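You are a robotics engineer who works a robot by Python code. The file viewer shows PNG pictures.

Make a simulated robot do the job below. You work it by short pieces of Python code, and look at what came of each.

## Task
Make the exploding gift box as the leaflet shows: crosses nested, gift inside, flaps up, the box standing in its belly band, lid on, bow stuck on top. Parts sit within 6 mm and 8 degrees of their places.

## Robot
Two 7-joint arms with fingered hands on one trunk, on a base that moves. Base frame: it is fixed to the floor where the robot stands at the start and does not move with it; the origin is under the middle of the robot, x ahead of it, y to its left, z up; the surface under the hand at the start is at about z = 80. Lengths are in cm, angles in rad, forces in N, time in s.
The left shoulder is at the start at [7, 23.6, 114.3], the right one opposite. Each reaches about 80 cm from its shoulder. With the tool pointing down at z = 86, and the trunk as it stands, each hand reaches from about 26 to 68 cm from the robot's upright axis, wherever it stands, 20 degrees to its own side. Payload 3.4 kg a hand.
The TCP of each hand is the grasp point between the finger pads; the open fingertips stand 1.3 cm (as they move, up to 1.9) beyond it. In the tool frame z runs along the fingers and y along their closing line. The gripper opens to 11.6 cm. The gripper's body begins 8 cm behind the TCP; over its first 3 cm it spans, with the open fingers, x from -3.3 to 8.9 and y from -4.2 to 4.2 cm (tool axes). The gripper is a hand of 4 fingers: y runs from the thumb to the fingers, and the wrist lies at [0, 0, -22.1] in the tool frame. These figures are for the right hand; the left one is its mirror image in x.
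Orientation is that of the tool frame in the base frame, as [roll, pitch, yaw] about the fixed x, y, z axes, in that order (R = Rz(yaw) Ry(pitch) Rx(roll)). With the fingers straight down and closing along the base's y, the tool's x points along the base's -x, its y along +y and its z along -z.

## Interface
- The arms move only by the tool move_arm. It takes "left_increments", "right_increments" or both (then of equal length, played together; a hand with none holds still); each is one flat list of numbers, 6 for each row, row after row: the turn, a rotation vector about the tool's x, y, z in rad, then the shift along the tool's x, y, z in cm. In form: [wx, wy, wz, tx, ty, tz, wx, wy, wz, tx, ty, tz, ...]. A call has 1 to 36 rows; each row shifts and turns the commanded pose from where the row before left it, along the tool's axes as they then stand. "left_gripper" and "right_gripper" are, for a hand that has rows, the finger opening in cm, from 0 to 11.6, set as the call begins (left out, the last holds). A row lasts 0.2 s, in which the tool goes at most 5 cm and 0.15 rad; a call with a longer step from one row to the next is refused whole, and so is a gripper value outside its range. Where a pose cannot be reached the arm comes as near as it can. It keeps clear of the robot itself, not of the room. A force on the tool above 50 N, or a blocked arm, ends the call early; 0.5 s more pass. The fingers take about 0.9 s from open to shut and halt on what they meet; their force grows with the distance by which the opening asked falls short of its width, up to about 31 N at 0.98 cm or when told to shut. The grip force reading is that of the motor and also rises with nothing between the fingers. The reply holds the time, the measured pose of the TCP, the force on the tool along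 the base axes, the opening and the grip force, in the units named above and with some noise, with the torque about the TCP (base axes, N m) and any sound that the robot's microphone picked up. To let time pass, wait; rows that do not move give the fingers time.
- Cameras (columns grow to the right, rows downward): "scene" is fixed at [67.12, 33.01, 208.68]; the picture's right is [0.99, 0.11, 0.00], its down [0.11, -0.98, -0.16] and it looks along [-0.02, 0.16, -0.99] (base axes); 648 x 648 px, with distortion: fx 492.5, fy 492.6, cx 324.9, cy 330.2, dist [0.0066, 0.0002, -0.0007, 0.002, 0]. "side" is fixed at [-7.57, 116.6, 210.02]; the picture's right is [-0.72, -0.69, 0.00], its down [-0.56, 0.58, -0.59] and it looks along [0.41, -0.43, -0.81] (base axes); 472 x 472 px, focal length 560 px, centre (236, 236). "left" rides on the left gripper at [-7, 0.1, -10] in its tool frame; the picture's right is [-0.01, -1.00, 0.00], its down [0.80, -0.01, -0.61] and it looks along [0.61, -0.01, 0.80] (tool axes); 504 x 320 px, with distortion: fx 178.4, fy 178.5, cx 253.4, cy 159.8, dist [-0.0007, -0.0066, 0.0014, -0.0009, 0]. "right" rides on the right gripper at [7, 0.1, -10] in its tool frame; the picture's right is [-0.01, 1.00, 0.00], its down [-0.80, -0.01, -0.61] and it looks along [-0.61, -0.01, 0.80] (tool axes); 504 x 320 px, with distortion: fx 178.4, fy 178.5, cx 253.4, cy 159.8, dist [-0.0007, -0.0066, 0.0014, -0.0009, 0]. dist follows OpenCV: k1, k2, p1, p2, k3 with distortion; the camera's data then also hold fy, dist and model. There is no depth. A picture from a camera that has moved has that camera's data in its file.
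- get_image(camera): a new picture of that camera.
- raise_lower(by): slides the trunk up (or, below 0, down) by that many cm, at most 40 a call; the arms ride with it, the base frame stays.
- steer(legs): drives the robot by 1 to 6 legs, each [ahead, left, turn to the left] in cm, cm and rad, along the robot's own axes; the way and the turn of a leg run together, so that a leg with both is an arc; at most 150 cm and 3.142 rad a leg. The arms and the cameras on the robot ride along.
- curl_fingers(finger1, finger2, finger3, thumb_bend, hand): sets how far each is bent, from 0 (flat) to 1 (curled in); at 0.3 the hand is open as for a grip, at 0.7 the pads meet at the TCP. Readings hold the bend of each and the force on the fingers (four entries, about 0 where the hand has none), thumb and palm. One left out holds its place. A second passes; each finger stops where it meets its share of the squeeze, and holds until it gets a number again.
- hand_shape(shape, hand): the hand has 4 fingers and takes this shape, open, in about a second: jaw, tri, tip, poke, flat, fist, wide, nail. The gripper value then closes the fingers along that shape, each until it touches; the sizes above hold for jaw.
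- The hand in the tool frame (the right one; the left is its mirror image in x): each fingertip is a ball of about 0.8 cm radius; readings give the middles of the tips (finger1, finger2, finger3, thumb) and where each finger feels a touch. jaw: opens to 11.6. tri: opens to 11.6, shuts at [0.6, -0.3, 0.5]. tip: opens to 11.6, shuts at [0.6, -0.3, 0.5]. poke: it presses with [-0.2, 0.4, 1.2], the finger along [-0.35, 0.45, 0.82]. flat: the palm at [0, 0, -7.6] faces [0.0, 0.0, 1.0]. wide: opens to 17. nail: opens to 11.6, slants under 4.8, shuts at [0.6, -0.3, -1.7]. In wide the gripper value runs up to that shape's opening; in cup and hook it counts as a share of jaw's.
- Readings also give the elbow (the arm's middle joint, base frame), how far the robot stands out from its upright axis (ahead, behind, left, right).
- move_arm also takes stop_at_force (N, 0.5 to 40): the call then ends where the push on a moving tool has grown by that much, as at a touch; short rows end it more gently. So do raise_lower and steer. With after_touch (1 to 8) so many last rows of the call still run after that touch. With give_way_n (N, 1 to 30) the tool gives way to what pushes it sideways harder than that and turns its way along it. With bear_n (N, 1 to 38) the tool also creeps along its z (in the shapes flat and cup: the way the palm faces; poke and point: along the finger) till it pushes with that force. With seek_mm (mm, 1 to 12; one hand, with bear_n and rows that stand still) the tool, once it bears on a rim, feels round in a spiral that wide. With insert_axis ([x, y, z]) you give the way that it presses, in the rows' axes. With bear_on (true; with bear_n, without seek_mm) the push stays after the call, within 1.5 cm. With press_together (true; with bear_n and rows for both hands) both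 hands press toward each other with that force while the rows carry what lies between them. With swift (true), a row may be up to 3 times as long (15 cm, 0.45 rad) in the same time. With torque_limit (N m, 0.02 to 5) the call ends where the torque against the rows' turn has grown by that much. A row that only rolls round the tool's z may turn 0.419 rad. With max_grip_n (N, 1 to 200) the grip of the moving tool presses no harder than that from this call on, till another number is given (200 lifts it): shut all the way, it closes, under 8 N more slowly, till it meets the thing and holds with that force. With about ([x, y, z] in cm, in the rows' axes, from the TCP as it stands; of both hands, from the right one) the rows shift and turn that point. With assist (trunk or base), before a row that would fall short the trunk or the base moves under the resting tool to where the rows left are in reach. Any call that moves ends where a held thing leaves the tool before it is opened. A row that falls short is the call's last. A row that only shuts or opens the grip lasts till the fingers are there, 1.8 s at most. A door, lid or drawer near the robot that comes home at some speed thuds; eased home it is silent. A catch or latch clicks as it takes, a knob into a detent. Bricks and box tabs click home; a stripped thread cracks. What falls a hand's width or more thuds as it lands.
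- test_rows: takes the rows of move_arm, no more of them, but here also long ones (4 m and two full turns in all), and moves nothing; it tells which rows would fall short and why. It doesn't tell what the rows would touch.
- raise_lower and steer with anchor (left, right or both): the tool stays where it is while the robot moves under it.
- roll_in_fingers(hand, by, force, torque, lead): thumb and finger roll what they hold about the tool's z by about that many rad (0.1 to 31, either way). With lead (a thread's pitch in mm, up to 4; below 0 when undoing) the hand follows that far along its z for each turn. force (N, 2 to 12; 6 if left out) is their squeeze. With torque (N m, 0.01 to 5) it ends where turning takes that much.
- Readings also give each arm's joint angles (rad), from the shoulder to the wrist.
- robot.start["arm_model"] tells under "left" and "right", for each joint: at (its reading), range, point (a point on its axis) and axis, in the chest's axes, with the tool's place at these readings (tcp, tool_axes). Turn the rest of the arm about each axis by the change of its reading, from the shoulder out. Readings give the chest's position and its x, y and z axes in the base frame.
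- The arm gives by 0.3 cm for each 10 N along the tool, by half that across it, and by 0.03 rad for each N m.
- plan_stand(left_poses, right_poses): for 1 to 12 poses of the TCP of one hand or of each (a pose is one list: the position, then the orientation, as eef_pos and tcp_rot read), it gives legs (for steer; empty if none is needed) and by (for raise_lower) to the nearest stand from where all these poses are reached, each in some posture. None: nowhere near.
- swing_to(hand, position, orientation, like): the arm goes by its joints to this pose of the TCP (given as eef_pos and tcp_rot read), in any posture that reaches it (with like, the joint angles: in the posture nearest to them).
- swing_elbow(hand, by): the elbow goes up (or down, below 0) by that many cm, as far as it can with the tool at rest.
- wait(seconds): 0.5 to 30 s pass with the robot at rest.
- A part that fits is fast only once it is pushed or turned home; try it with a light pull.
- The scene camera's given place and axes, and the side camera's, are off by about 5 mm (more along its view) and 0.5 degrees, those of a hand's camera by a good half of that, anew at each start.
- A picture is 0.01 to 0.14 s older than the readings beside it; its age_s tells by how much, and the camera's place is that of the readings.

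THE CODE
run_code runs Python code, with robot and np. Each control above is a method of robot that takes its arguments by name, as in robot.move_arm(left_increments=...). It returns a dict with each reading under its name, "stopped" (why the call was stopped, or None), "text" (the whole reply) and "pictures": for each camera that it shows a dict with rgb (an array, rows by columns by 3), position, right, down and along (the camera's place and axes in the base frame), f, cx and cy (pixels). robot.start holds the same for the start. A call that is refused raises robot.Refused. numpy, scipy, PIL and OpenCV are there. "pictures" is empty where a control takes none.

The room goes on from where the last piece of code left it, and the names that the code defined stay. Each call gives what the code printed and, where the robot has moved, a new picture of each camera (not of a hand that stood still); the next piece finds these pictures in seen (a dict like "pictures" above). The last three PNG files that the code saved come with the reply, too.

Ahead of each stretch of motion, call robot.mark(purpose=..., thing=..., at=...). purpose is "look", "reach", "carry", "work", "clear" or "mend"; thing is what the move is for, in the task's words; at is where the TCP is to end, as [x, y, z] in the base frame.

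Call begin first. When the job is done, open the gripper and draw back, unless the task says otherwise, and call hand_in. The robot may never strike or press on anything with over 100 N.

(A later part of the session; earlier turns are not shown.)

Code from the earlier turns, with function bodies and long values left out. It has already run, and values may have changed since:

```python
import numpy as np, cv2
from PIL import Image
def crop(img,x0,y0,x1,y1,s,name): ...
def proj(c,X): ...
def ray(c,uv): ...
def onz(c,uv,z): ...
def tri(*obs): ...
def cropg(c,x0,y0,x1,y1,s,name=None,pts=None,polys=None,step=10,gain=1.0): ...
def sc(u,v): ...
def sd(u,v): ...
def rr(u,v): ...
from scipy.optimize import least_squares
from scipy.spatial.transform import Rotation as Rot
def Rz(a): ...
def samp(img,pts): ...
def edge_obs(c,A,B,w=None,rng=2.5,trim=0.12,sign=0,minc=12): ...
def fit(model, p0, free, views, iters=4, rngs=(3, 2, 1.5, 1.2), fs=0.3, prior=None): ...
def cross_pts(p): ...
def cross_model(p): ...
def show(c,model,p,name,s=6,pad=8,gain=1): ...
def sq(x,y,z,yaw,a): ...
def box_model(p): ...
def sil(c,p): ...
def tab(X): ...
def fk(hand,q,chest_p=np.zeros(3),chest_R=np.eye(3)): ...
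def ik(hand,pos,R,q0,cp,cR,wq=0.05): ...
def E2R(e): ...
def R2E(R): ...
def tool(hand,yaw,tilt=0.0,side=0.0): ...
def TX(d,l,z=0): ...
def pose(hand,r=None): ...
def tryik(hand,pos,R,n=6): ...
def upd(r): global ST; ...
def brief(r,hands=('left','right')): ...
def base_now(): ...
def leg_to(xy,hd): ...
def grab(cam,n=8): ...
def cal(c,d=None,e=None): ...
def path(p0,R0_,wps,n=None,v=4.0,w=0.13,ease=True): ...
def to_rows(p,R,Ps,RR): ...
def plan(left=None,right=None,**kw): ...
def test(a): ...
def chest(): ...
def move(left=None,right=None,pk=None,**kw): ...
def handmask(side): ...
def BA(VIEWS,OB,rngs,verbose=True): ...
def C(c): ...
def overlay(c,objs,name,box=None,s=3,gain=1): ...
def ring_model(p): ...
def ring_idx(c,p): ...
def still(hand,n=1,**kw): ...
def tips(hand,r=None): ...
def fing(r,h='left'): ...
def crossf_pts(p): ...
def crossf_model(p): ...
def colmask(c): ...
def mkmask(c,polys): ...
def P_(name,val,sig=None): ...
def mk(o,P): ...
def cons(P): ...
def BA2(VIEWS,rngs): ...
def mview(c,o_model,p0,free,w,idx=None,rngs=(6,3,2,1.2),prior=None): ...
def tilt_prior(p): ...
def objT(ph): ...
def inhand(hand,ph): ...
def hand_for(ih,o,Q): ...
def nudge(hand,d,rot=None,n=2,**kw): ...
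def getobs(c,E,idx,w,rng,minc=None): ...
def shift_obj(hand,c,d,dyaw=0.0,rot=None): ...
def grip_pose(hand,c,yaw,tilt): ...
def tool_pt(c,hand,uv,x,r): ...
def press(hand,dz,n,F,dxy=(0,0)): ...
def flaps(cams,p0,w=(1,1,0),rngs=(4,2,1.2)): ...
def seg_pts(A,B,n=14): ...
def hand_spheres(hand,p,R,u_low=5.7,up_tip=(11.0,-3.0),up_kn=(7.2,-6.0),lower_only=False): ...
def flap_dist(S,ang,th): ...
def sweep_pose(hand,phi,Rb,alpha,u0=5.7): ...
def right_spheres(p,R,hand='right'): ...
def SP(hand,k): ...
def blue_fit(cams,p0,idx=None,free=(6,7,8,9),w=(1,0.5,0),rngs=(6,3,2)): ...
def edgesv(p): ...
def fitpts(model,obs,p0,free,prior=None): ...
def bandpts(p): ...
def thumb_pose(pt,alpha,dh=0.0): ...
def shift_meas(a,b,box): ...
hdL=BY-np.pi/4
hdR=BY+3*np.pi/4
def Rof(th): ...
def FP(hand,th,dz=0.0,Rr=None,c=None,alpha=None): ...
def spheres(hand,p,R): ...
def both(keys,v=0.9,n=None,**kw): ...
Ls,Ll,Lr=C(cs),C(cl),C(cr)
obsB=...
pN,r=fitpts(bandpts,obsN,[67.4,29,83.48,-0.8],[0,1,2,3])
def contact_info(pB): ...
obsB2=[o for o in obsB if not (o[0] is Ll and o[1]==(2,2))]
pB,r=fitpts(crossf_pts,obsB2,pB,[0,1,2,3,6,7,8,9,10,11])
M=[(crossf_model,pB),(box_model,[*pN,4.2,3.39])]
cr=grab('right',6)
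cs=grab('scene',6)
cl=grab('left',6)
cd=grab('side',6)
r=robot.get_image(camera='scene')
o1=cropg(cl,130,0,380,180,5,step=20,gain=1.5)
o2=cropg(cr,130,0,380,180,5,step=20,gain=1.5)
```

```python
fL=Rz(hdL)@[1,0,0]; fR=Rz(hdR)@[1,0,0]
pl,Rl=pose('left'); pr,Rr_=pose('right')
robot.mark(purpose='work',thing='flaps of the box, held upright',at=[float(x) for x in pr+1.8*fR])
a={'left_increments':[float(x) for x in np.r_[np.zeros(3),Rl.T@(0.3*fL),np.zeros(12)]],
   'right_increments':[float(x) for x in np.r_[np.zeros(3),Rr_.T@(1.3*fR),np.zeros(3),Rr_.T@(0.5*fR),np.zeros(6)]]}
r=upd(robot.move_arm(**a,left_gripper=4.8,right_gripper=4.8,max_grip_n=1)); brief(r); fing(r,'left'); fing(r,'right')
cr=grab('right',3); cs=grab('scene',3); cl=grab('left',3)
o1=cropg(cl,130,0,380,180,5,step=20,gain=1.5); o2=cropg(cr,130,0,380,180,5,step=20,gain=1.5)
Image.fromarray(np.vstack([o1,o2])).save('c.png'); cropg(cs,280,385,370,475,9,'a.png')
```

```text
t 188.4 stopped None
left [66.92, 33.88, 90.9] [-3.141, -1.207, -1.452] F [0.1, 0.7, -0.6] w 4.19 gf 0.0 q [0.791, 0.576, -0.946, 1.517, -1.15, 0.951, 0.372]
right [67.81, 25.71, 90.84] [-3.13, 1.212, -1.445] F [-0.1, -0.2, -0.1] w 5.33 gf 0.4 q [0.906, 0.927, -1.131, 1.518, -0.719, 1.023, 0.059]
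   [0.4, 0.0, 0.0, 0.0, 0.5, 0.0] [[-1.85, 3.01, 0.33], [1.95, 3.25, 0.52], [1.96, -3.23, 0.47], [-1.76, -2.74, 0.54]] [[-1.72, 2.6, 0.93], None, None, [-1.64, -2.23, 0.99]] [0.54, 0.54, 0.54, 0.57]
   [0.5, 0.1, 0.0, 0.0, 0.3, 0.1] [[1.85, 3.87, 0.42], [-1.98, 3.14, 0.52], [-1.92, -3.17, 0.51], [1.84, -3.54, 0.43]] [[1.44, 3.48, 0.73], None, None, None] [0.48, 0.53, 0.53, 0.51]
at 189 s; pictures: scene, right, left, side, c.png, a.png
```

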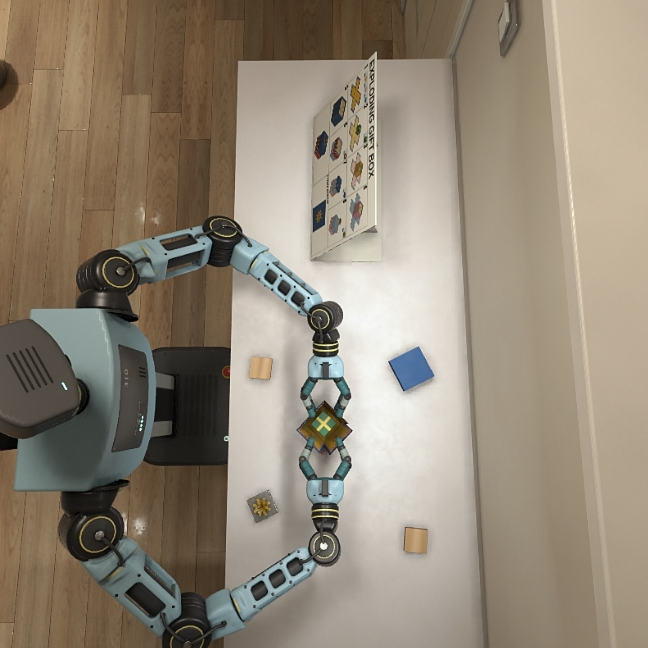

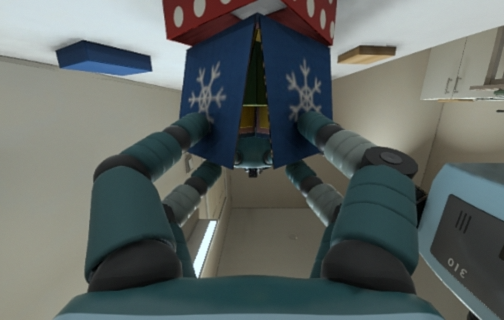

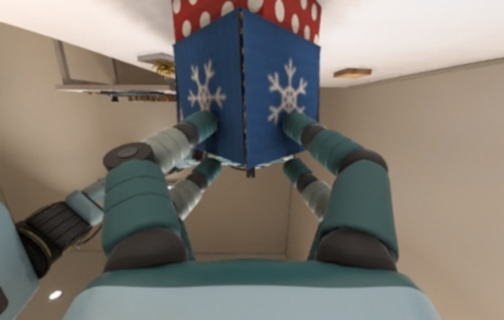

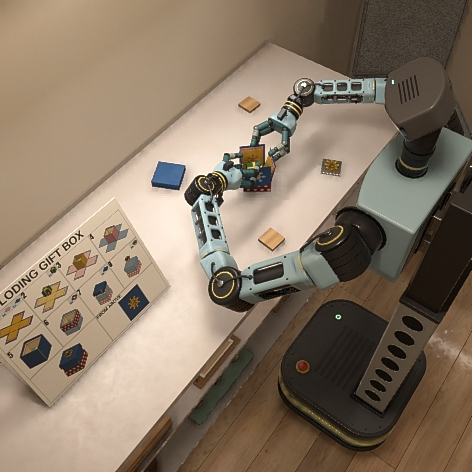

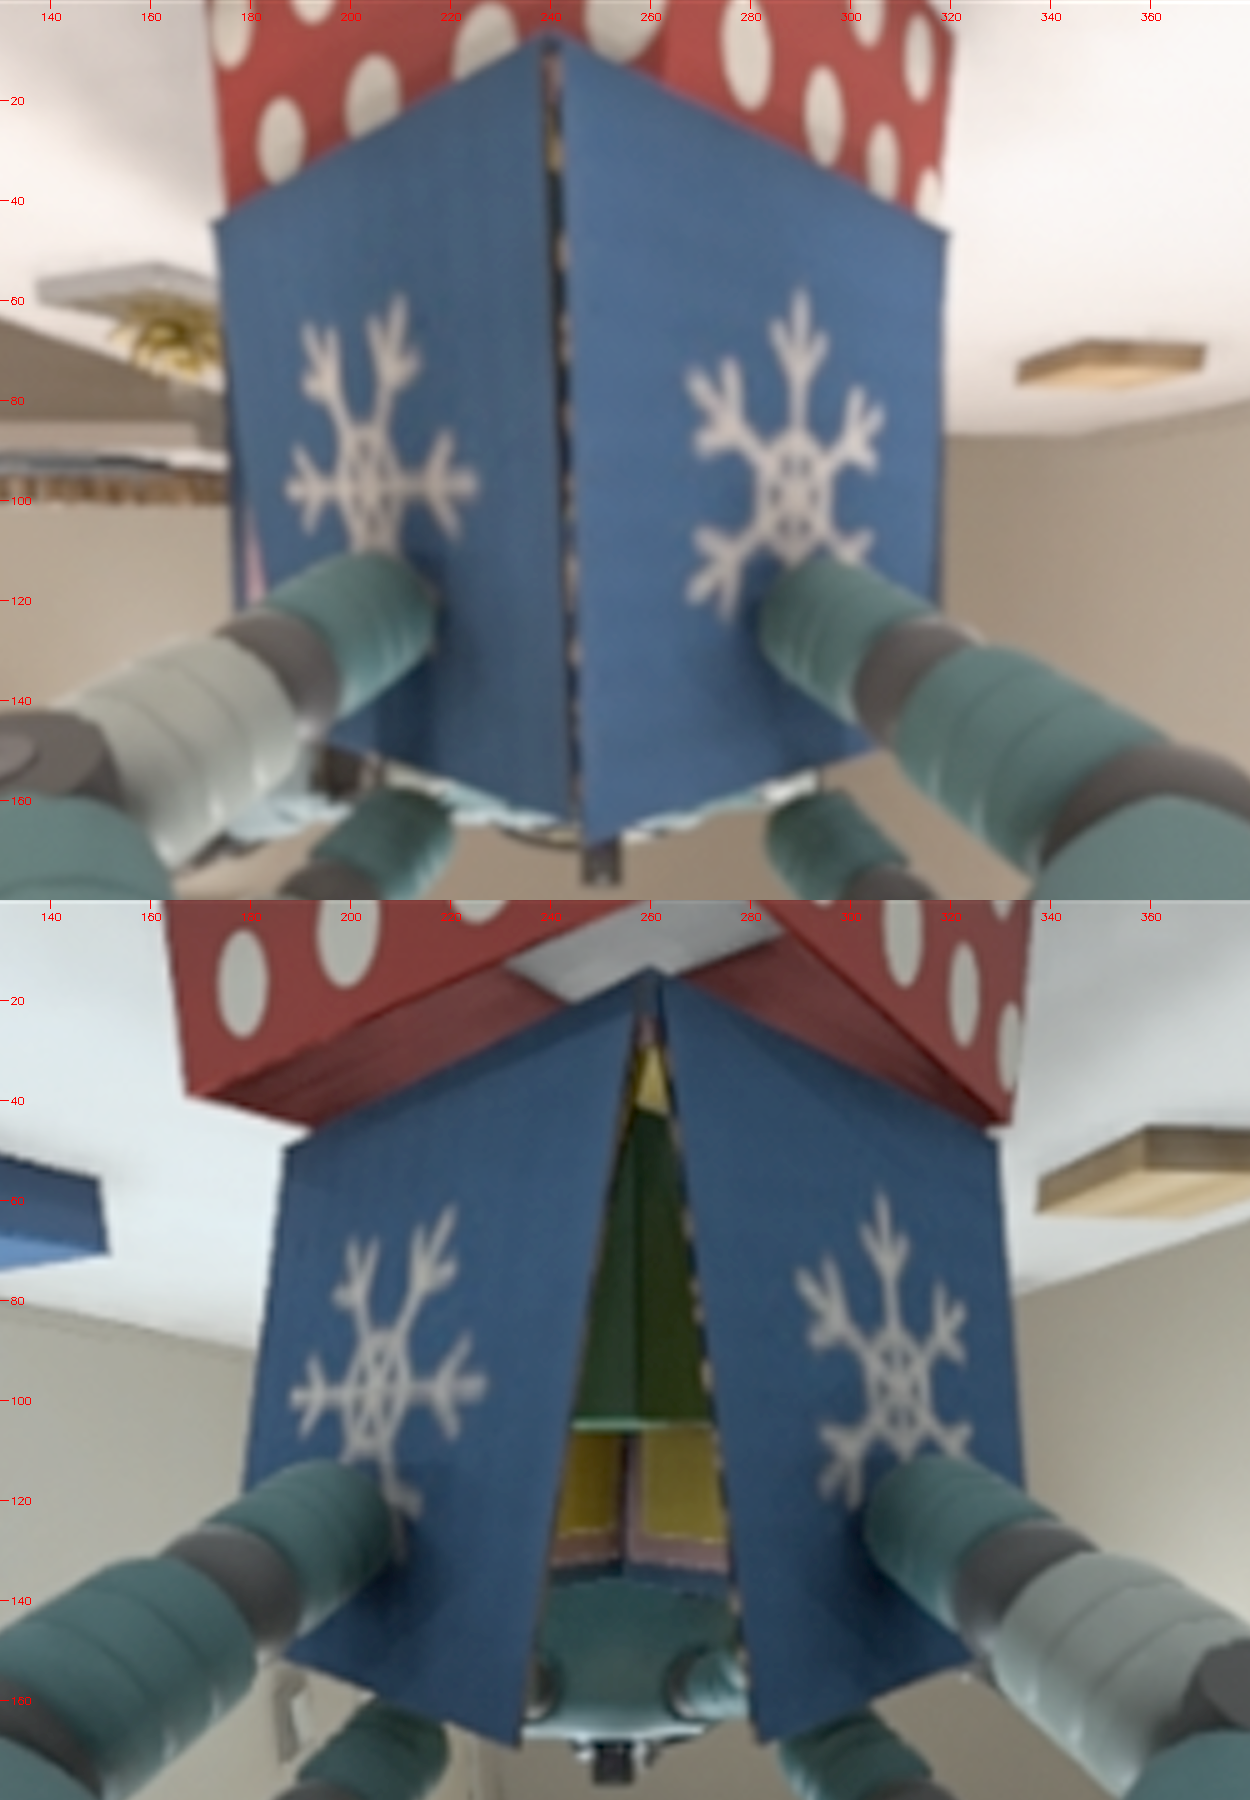

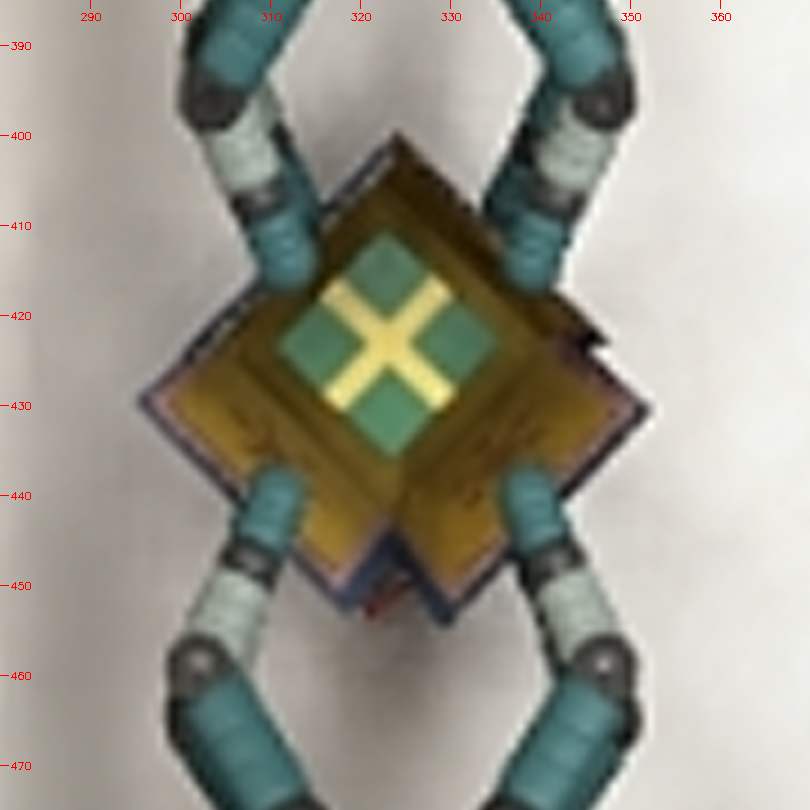

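```python
r=upd(robot.wait(seconds=0.5)); brief(r); fing(r,'left'); fing(r,'right')
cr=grab('right',4); cs=grab('scene',4); cl=grab('left',4)
o1=cropg(cl,130,0,380,180,5,step=20,gain=1.5); o2=cropg(cr,130,0,380,180,5,step=20,gain=1.5)
Image.fromarray(np.vstack([o1,o2])).save('c.png'); cropg(cs,280,385,370,475,9,'a.png')
```

```text
t 191.1 stopped None
left [66.91, 33.87, 90.9] [-3.141, -1.207, -1.452] F [0.0, 0.3, -0.3] w 4.09 gf 0.0 q [0.791, 0.576, -0.946, 1.517, -1.15, 0.951, 0.372]
right [67.8, 25.7, 90.83] [-3.134, 1.211, -1.447] F [-0.3, -0.3, 0.6] w 4.72 gf 0.2 q [0.906, 0.929, -1.131, 1.518, -0.719, 1.021, 0.059]
   [0.3, 0.0, 0.0, 0.1, 0.5, 0.1] [[-1.88, 3.04, 0.49], [1.95, 3.25, 0.52], [1.96, -3.23, 0.47], [-1.76, -2.74, 0.54]] [[-1.73, 2.46, 0.92], None, None, [-1.61, -2.18, 1.0]] [0.55, 0.54, 0.54, 0.57]
   [0.4, 0.0, 0.1, 0.0, 0.2, 0.1] [[1.88, 3.19, 0.4], [-1.95, 2.97, 0.45], [-1.88, -2.97, 0.52], [1.83, -3.32, 0.41]] [[1.62, 2.78, 0.93], None, None, [1.5, -2.68, 0.87]] [0.53, 0.55, 0.55, 0.53]
at 191 s; pictures: scene, right, side, c.png, a.png
```

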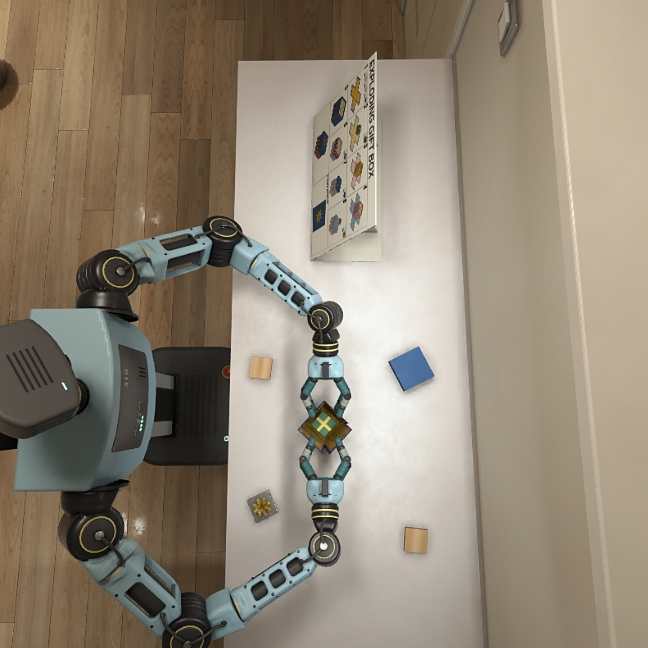

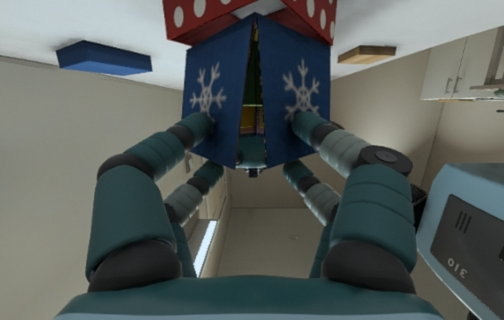

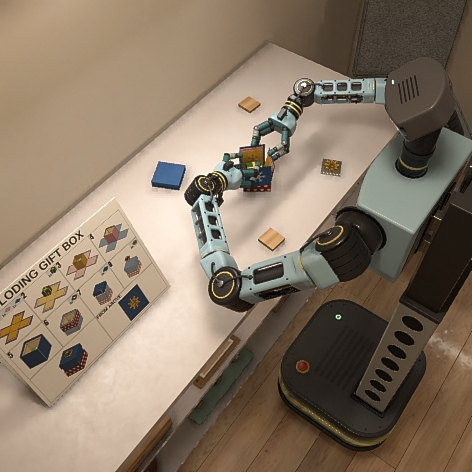

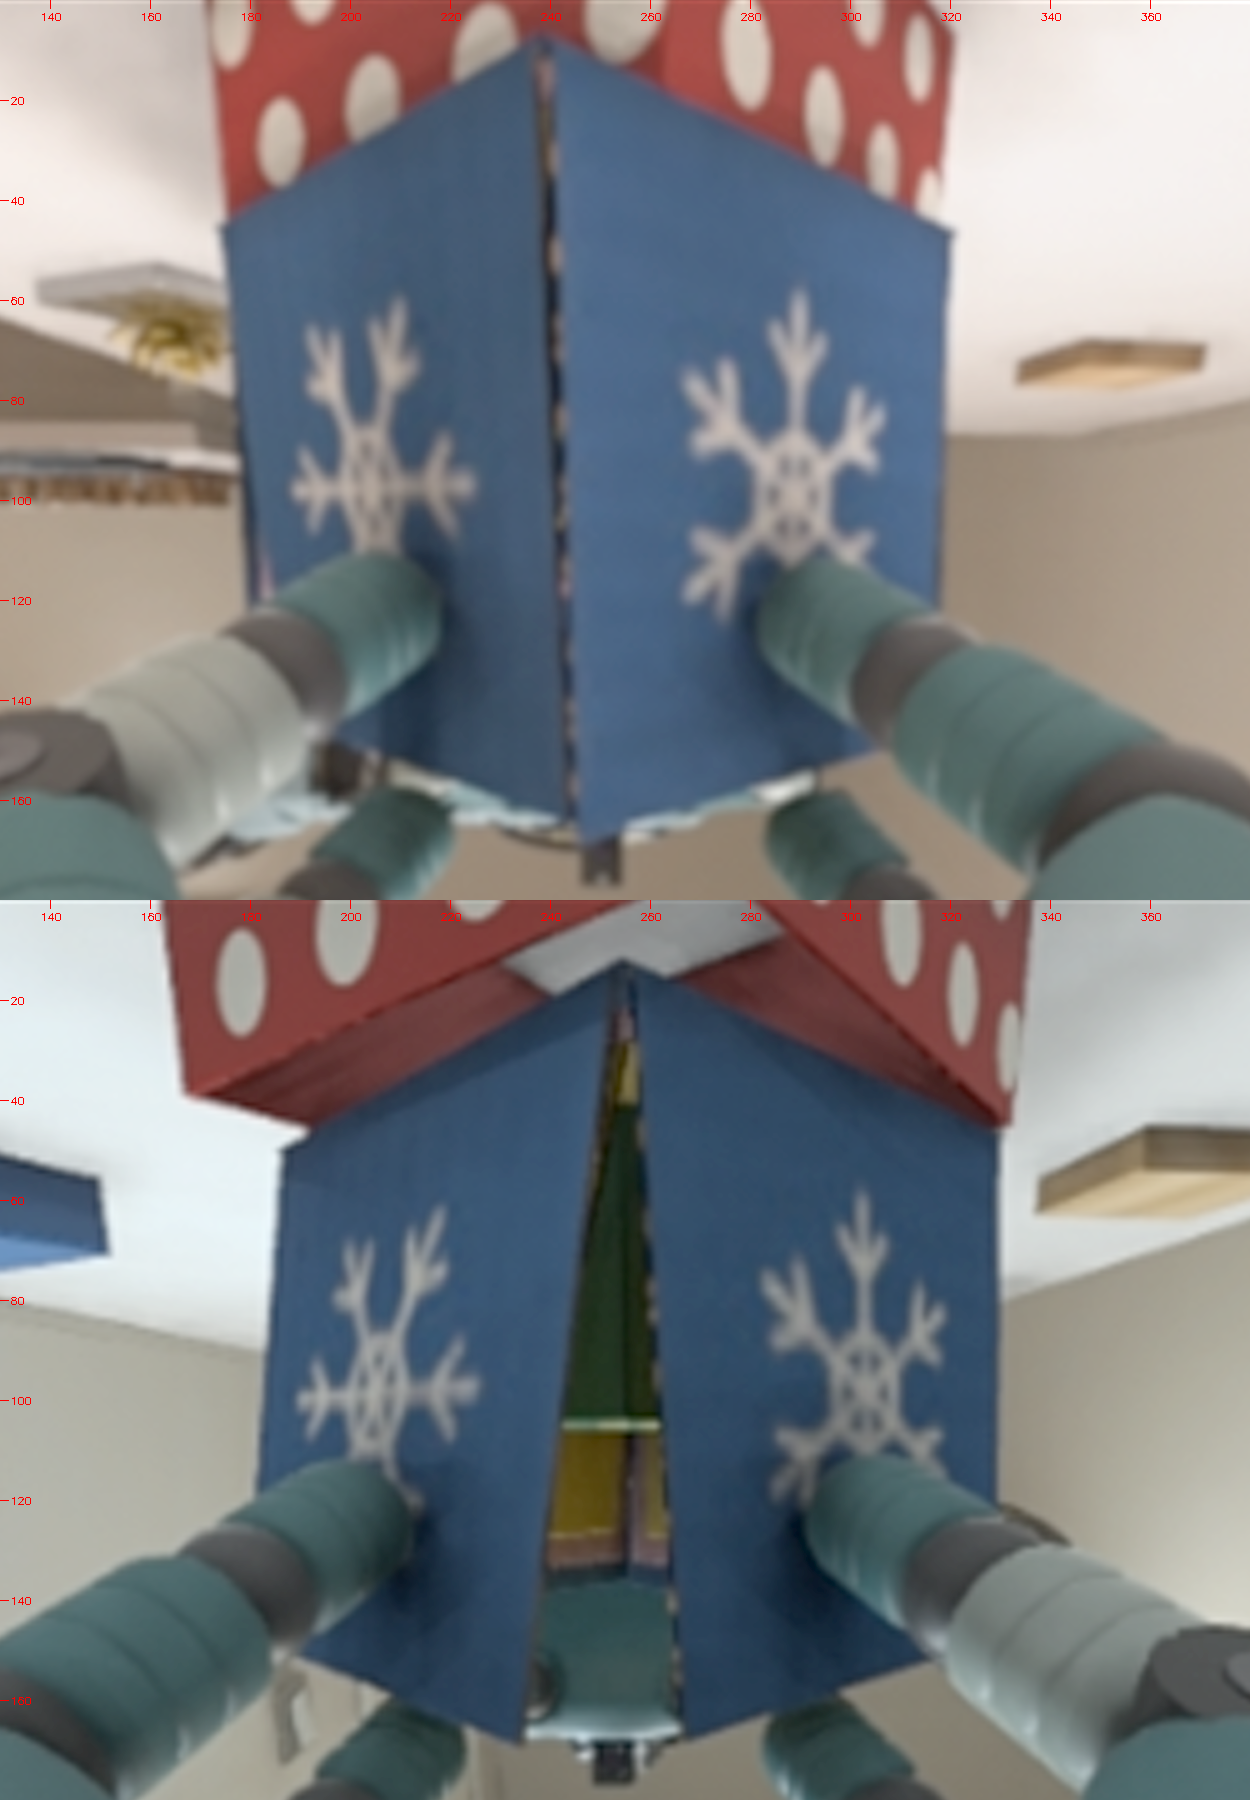

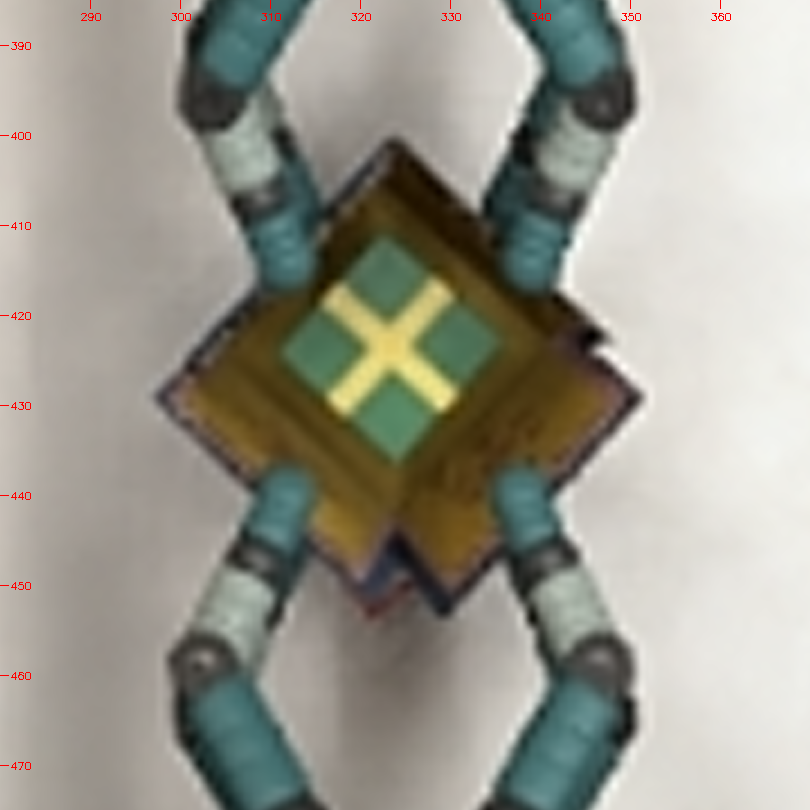

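```python
Ls,Ll,Lr=C(cs),C(cl),C(cr)
def boxpts(p):
    q=np.array(p,float).copy(); q[5]=11.76; P=crossf_pts(q)
    Rt=Rot.from_rotvec([p[10],p[11],0]).as_matrix()
    cor=np.array([p[:3]+Rt@Rz(p[3]+k*np.pi/2)@[3.92,-3.92,-0.03] for k in range(4)])
    return np.concatenate([P,cor[:,None,:]],1)   # index (k,4): base corner k
obsB=[(Ll,(2,4),(238.6,6.6)),(Ll,(3,4),(173.8,45.4)),(Ll,(1,4),(321,46)),(Ll,(2,1),(243,164)),(Ll,(1,2),(246.5,169)),
 (Lr,(0,4),(254.6,11.6)),(Lr,(1,4),(186,50.4)),(Lr,(3,4),(330,45.5)),(Lr,(0,1),(234.8,168.6)),(Lr,(3,2),(266.4,168)),
 (Ls,(0,2),(351.6,429.2)),(Ls,(0,1),(329.4,453.8)),(Ls,(3,1),(297,429)),(Ls,(1,1),(348,422.5))]
p0=np.array([67,30,83.7,-0.64,3.85,11.76,1.4,1.55,1.57,1.45,0,0])
pB,r=fitpts(boxpts,obsB,p0,[0,1,2,3,6,7,8,9,10,11]); print(np.round(pB,3),np.degrees(pB[6:10]),r)
print(np.round(boxpts(pB)[:,4],2)); contact_info(pB)
obsN=[(Ll,5,(321,6.5)),(Lr,1,(166.8,39)),(Lr,3,(332.2,44.8))]
for c,i,uv in obsN: print(proj(c,bandpts(pN)[i])[0]-uv)
M=[(crossf_model,pB),(box_model,[*pN,4.2,3.39])]
o1=overlay(cl,M,None,(150,0,350,70),7,gain=1.5); o2=overlay(cr,M,None,(150,0,350,70),7,gain=1.5)
Image.fromarray(np.vstack([o1,o2])).save('c.png'); overlay(cs,M,'a.png',(280,385,370,475),9)
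```

```text
[66.852 29.993 83.584 -0.642  3.85  11.76   1.378  1.49   1.624  1.456 -0.005 -0.006] [78.943 85.383 93.05  83.396] [-0.9  0.2 -0.8 -0.5 -3.4  1.2  0.1  0.4  0.1 -0.7 -1.5  0.4 -0.3 -1.4 -3.   0.3 -0.4 -0.2  0.  -0.5 -0.7  0.  -1.1  0.1 -0.5 -0.1  0.1 -0.2]
[[67.65 24.51 83.59]
 [72.34 30.79 83.58]
 [66.06 35.48 83.52]
 [61.37 29.2  83.53]]
flap 0 deg 78.9 R 5.65 lat -0.78 gap 0.98
flap 1 deg 85.4 R 5.56 lat 0.33 gap 0.75
flap 2 deg 93.1 R 5.38 lat -1.19 gap 0.95
flap 3 deg 83.4 R 5.45 lat 1.25 gap 0.73
[-0.905  1.117]
[-0.722 -0.775]
[-2.48  -0.497]
at 191 s; pictures: c.png, a.png
```

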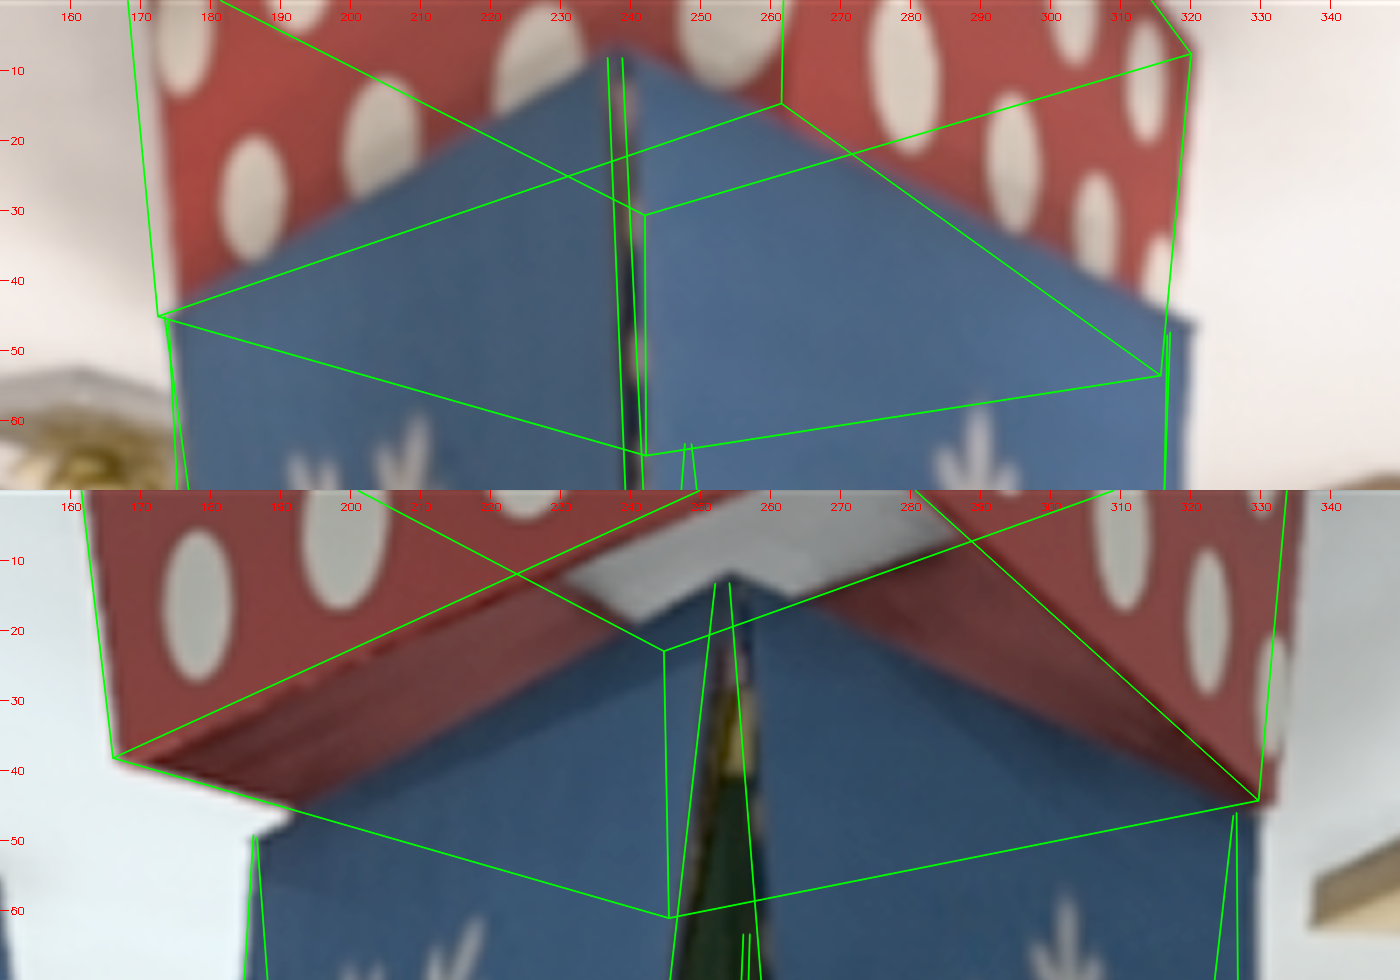

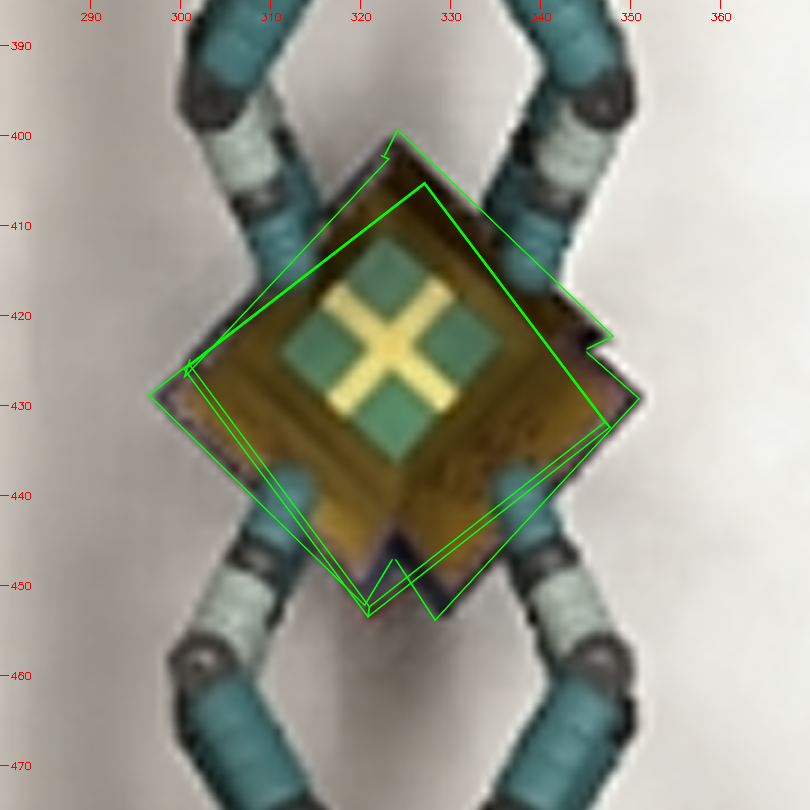

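```python
def rigid(c,steps,v=0.5):
    """steps: list of (dxyz,dyaw[,squeeze]) cumulative, about vertical axis through c"""
    out=[]
    for h in ('left','right'):
        p,R=pose(h); c3=np.r_[c[:2],0]; W=[]
        for s in steps:
            Q=Rz(s[1]); RR=Q@R; f=RR[:,2].copy(); f[2]=0; f/=np.linalg.norm(f)
            W.append((c3+Q@(p-c3)+np.array(s[0],float)+(s[2] if len(s)>2 else 0)*f,RR,v))
        out.append(W)
    return out
d=np.r_[pN[:2]-pB[:2],0]; dy=pN[3]-pB[3]; print(d,dy)
L,Rr=rigid(pB,[((0,0,0.45),0,0.05),(d*0.5+[0,0,0.55],dy*0.5,0.1),(d+[0,0,0.5],dy,0.1)],v=0.3)
robot.mark(purpose='carry',thing='box, into its belly band',at=[float(x) for x in L[-1][0]])
r=move(left=L,right=Rr,pk=dict(w=0.035)); fing(r,'left'); fing(r,'right'); print(L[-1][0],Rr[-1][0])
cr=grab('right',4); cs=grab('scene',4); cl=grab('left',4)
o1=cropg(cl,130,0,380,180,5,step=20,gain=1.5); o2=cropg(cr,130,0,380,180,5,step=20,gain=1.5)
Image.fromarray(np.vstack([o1,o2])).save('c.png'); cropg(cs,280,385,370,475,9,'a.png')
```

```text
[ 0.354 -1.106  0.   ] -0.1601869789517556
t 193.8 stopped None
left [67.9, 32.62, 91.46] [3.128, -1.207, -1.602] F [0.4, 0.9, 0.6] w 4.13 gf 0.0 q [0.895, 0.429, -0.956, 1.272, -1.087, 1.166, 0.236]
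right [67.49, 24.53, 91.24] [-3.136, 1.208, -1.609] F [-0.9, -0.7, 0.5] w 4.56 gf 0.4 q [0.841, 1.063, -1.117, 1.703, -0.717, 0.813, 0.133]
   [0.4, 0.0, 0.1, 0.0, 0.4, 0.0] [[-1.86, 3.07, 0.53], [1.95, 3.25, 0.52], [1.96, -3.23, 0.47], [-1.8, -2.63, 0.49]] [[-1.62, 2.52, 1.01], None, None, [-1.57, -2.17, 0.98]] [0.54, 0.54, 0.54, 0.57]
   [0.6, 0.1, 0.1, 0.0, 0.3, 0.0] [[1.91, 3.07, 0.33], [-1.94, 2.92, 0.53], [-1.87, -2.9, 0.52], [1.79, -3.27, 0.41]] [[1.58, 2.58, 0.89], None, None, [1.57, -2.68, 0.88]] [0.54, 0.56, 0.56, 0.53]
[67.878 32.605 91.4  ] [67.462 24.598 91.33 ]
at 194 s; pictures: scene, right, left, side, c.png, a.png
```

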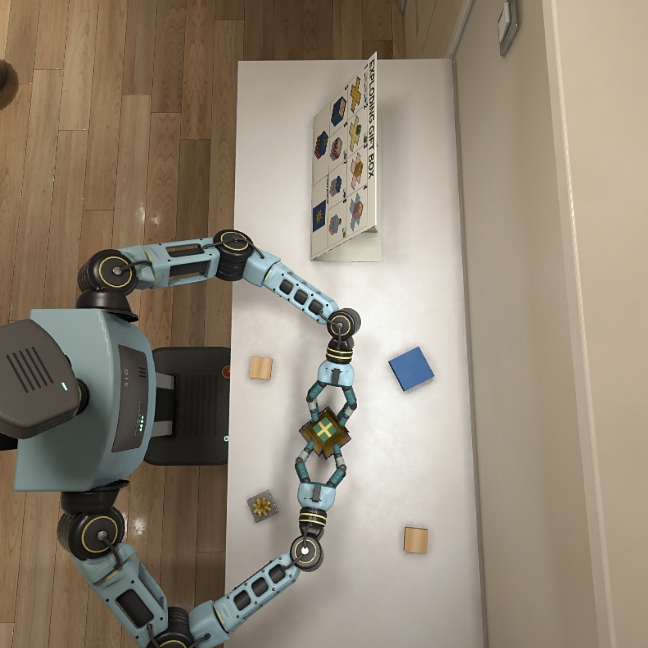

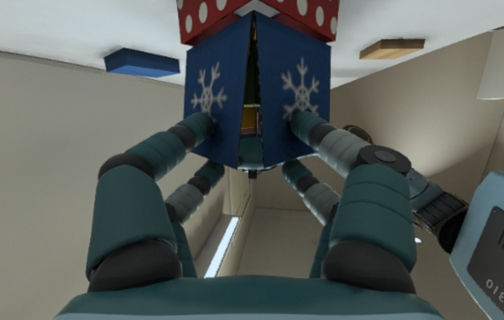

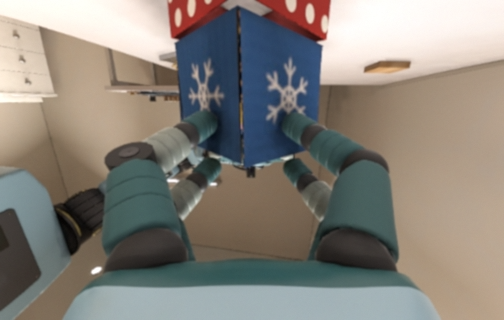

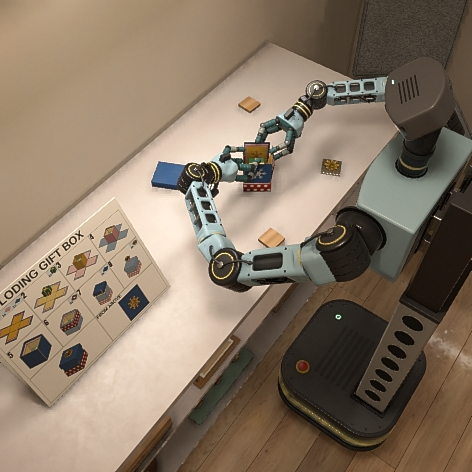

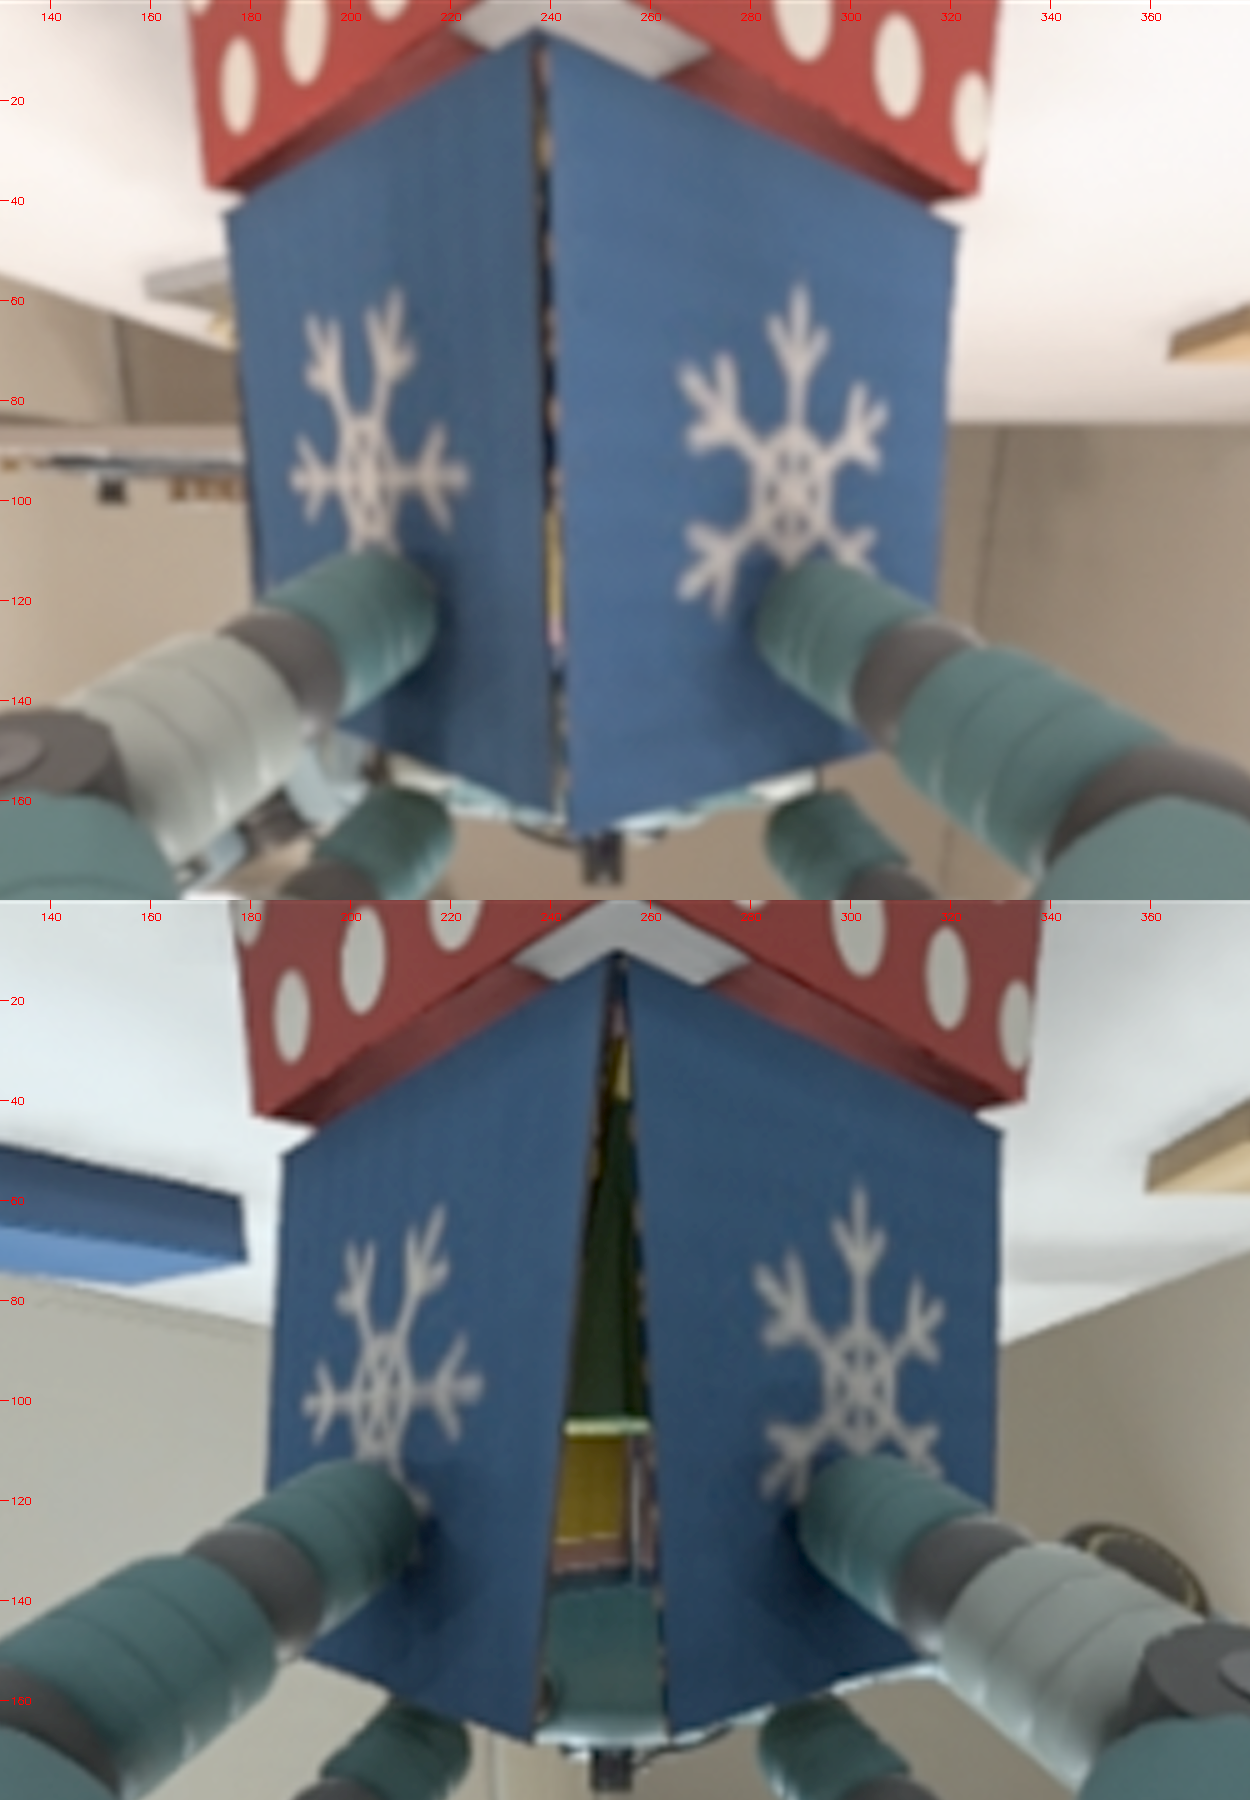

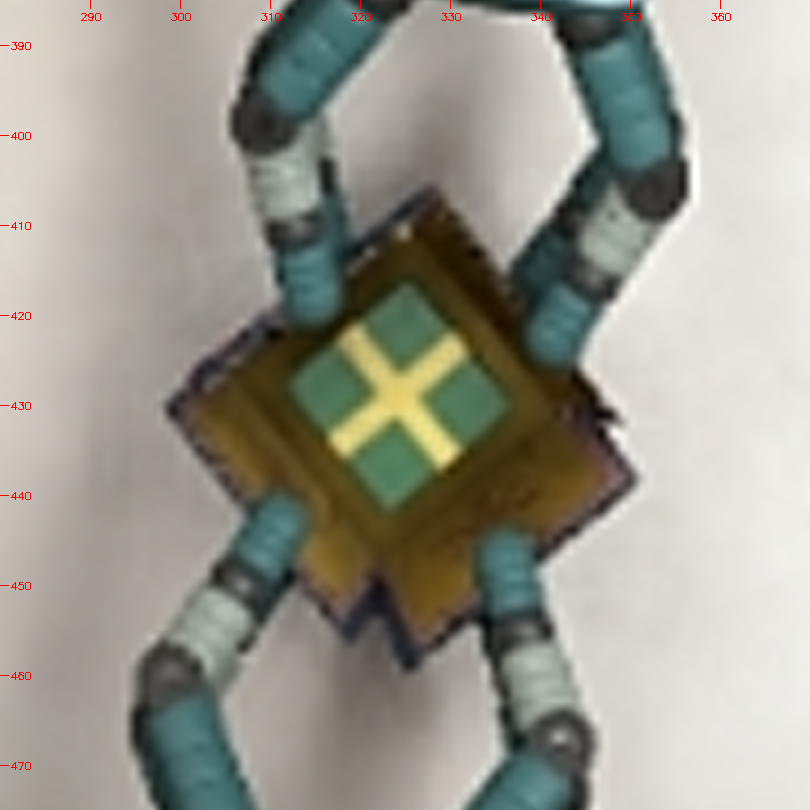

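```python
def joint_fit(cl,cr,boxobs,bandobs,lineobs,pB,pN):
    def unpack(q):
        b=pB.copy(); b[[0,1,2,3,10,11]]=q[:6]; n=np.r_[q[6:8],83.48,q[8]]
        return b,n,{'l':cal(cl,e=q[9:15]),'r':cal(cr,e=q[15:21])},q[21:23]
    def res(q):
        b,n,cam,sz=unpack(q); Rt=Rot.from_rotvec([b[10],b[11],0]).as_matrix(); out=[]
        for c,k,uv in boxobs: out.append(proj(cam[c],b[:3]+Rt@Rz(b[3]+k*np.pi/2)@[sz[0],-sz[0],-0.03])[0]-uv)
        T=sq(*n,sz[1]); Ti=sq(*n,sz[1]-0.08)
        for c,k,uv in bandobs: out.append(proj(cam[c],(T[k] if k<4 else T[k-4]-[0,0,3.39]))[0]-uv)
        for c,k,uv in lineobs:
            A,B=proj(cam[c],[Ti[k],Ti[(k+1)%4]]); t=(B-A)/np.linalg.norm(B-A); out.append([(np.array(uv)-A)@[-t[1],t[0]]])
        sg=np.array([.1,.1,.1,.004,.004,.004]*2)
        return np.concatenate([np.concatenate(out)/0.5,q[9:21]/sg,(sz-[3.93,4.2])/0.03])
    q0=np.r_[pB[[0,1,2,3,10,11]],pN[[0,1,3]],np.zeros(12),3.93,4.2]
    s=least_squares(res,q0); b,n,cam,sz=unpack(s.x)
    d=b[:2]-n[:2]; print('box',np.round(b[[0,1,2,3,10,11]],3),'band',np.round(n,3),'sz',np.round(sz,3),'cam',np.round(s.x[9:21],3))
    print('box-band along n0,n1',np.round(Rz(n[3])[:2,:2].T@d,3),'dyaw',round(b[3]-n[3],4),'res',np.round(s.fun[:-14]*0.5,1))
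    return b,n
bo=[('l',2,(237.4,5.8)),('l',3,(174.4,43)),('l',1,(322.2,45.6)),('r',0,(253.8,9.8)),('r',1,(186.2,51)),('r',3,(330.6,46.4))]
no=[('l',3,(171,37)),('l',1,(325.6,39)),('r',1,(180.4,42.6)),('r',3,(335,40.2))]
lo=[('l',2,(220,5.5)),('l',1,(272,9.5)),('r',0,(232,12)),('r',3,(280.5,12))]
pB0=pB.copy(); pB0[:4]=[67.2,28.9,84,-0.8]
pB,pN=joint_fit(cl,cr,bo,no,lo,pB0,pN)
```

```text
box [67.223 28.833 83.953 -0.782  0.017 -0.009] band [67.254 28.693 83.48  -0.8  ] sz [3.985 4.182] cam [-0.025  0.014  0.048 -0.002 -0.002 -0.001 -0.025 -0.102  0.014 -0.001  0.001 -0.001]
box-band along n0,n1 [-0.122  0.075] dyaw 0.0186 res [ 0.2  0.1  0.1 -0.1 -0.3 -0.1 -0.2  0.1  0.3 -0.  -0.   0.  -0.   0.3  0.1  0.2  0.2  0.4 -0.4  0.2 -0.2 -0.  -0.2 -0.5]
at 194 s; pictures: none, as the robot has not moved
```

```python
d=np.r_[pN[:2]-pB[:2],-0.28]
L,Rr=rigid(pB,[(d,pN[3]-pB[3],0.03)])
r=move(left=L,right=Rr,pk=dict(n=3)); fing(r,'left'); fing(r,'right'); print(L[-1][0],Rr[-1][0])
cr=grab('right',6); cl=grab('left',6)
o1=cropg(cl,160,0,345,62,8,step=10,gain=1.5); o2=cropg(cr,160,0,345,62,8,step=10,gain=1.7)
Image.fromarray(np.vstack([o1,o2])).save('c.png')
```

```text
t 195.0 stopped None
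left [67.95, 32.31, 91.06] [3.14, -1.203, -1.628] F [0.0, -0.3, 0.0] w 4.05 gf 0.0 q [0.902, 0.412, -0.962, 1.241, -1.086, 1.182, 0.213]
right [67.58, 24.42, 90.94] [-3.138, 1.208, -1.629] F [-0.2, -1.0, 0.7] w 4.56 gf 0.4 q [0.833, 1.072, -1.117, 1.716, -0.717, 0.787, 0.134]
   [0.5, 0.0, 0.0, 0.0, 0.5, 0.0] [[-1.95, 3.11, 0.45], [1.95, 3.25, 0.52], [1.96, -3.23, 0.47], [-1.78, -2.78, 0.5]] [[-1.65, 2.57, 0.96], None, None, [-1.56, -2.21, 1.03]] [0.55, 0.54, 0.54, 0.58]
   [0.5, 0.0, 0.0, 0.1, 0.3, 0.1] [[1.86, 3.09, 0.48], [-1.94, 2.92, 0.53], [-1.87, -2.9, 0.52], [1.79, -3.27, 0.41]] [[1.64, 2.56, 0.88], None, None, [1.54, -2.55, 0.9]] [0.54, 0.56, 0.56, 0.53]
[68.    32.437 91.18 ] [67.443 24.416 90.96 ]
at 195 s; pictures: scene, left, side, c.png
```

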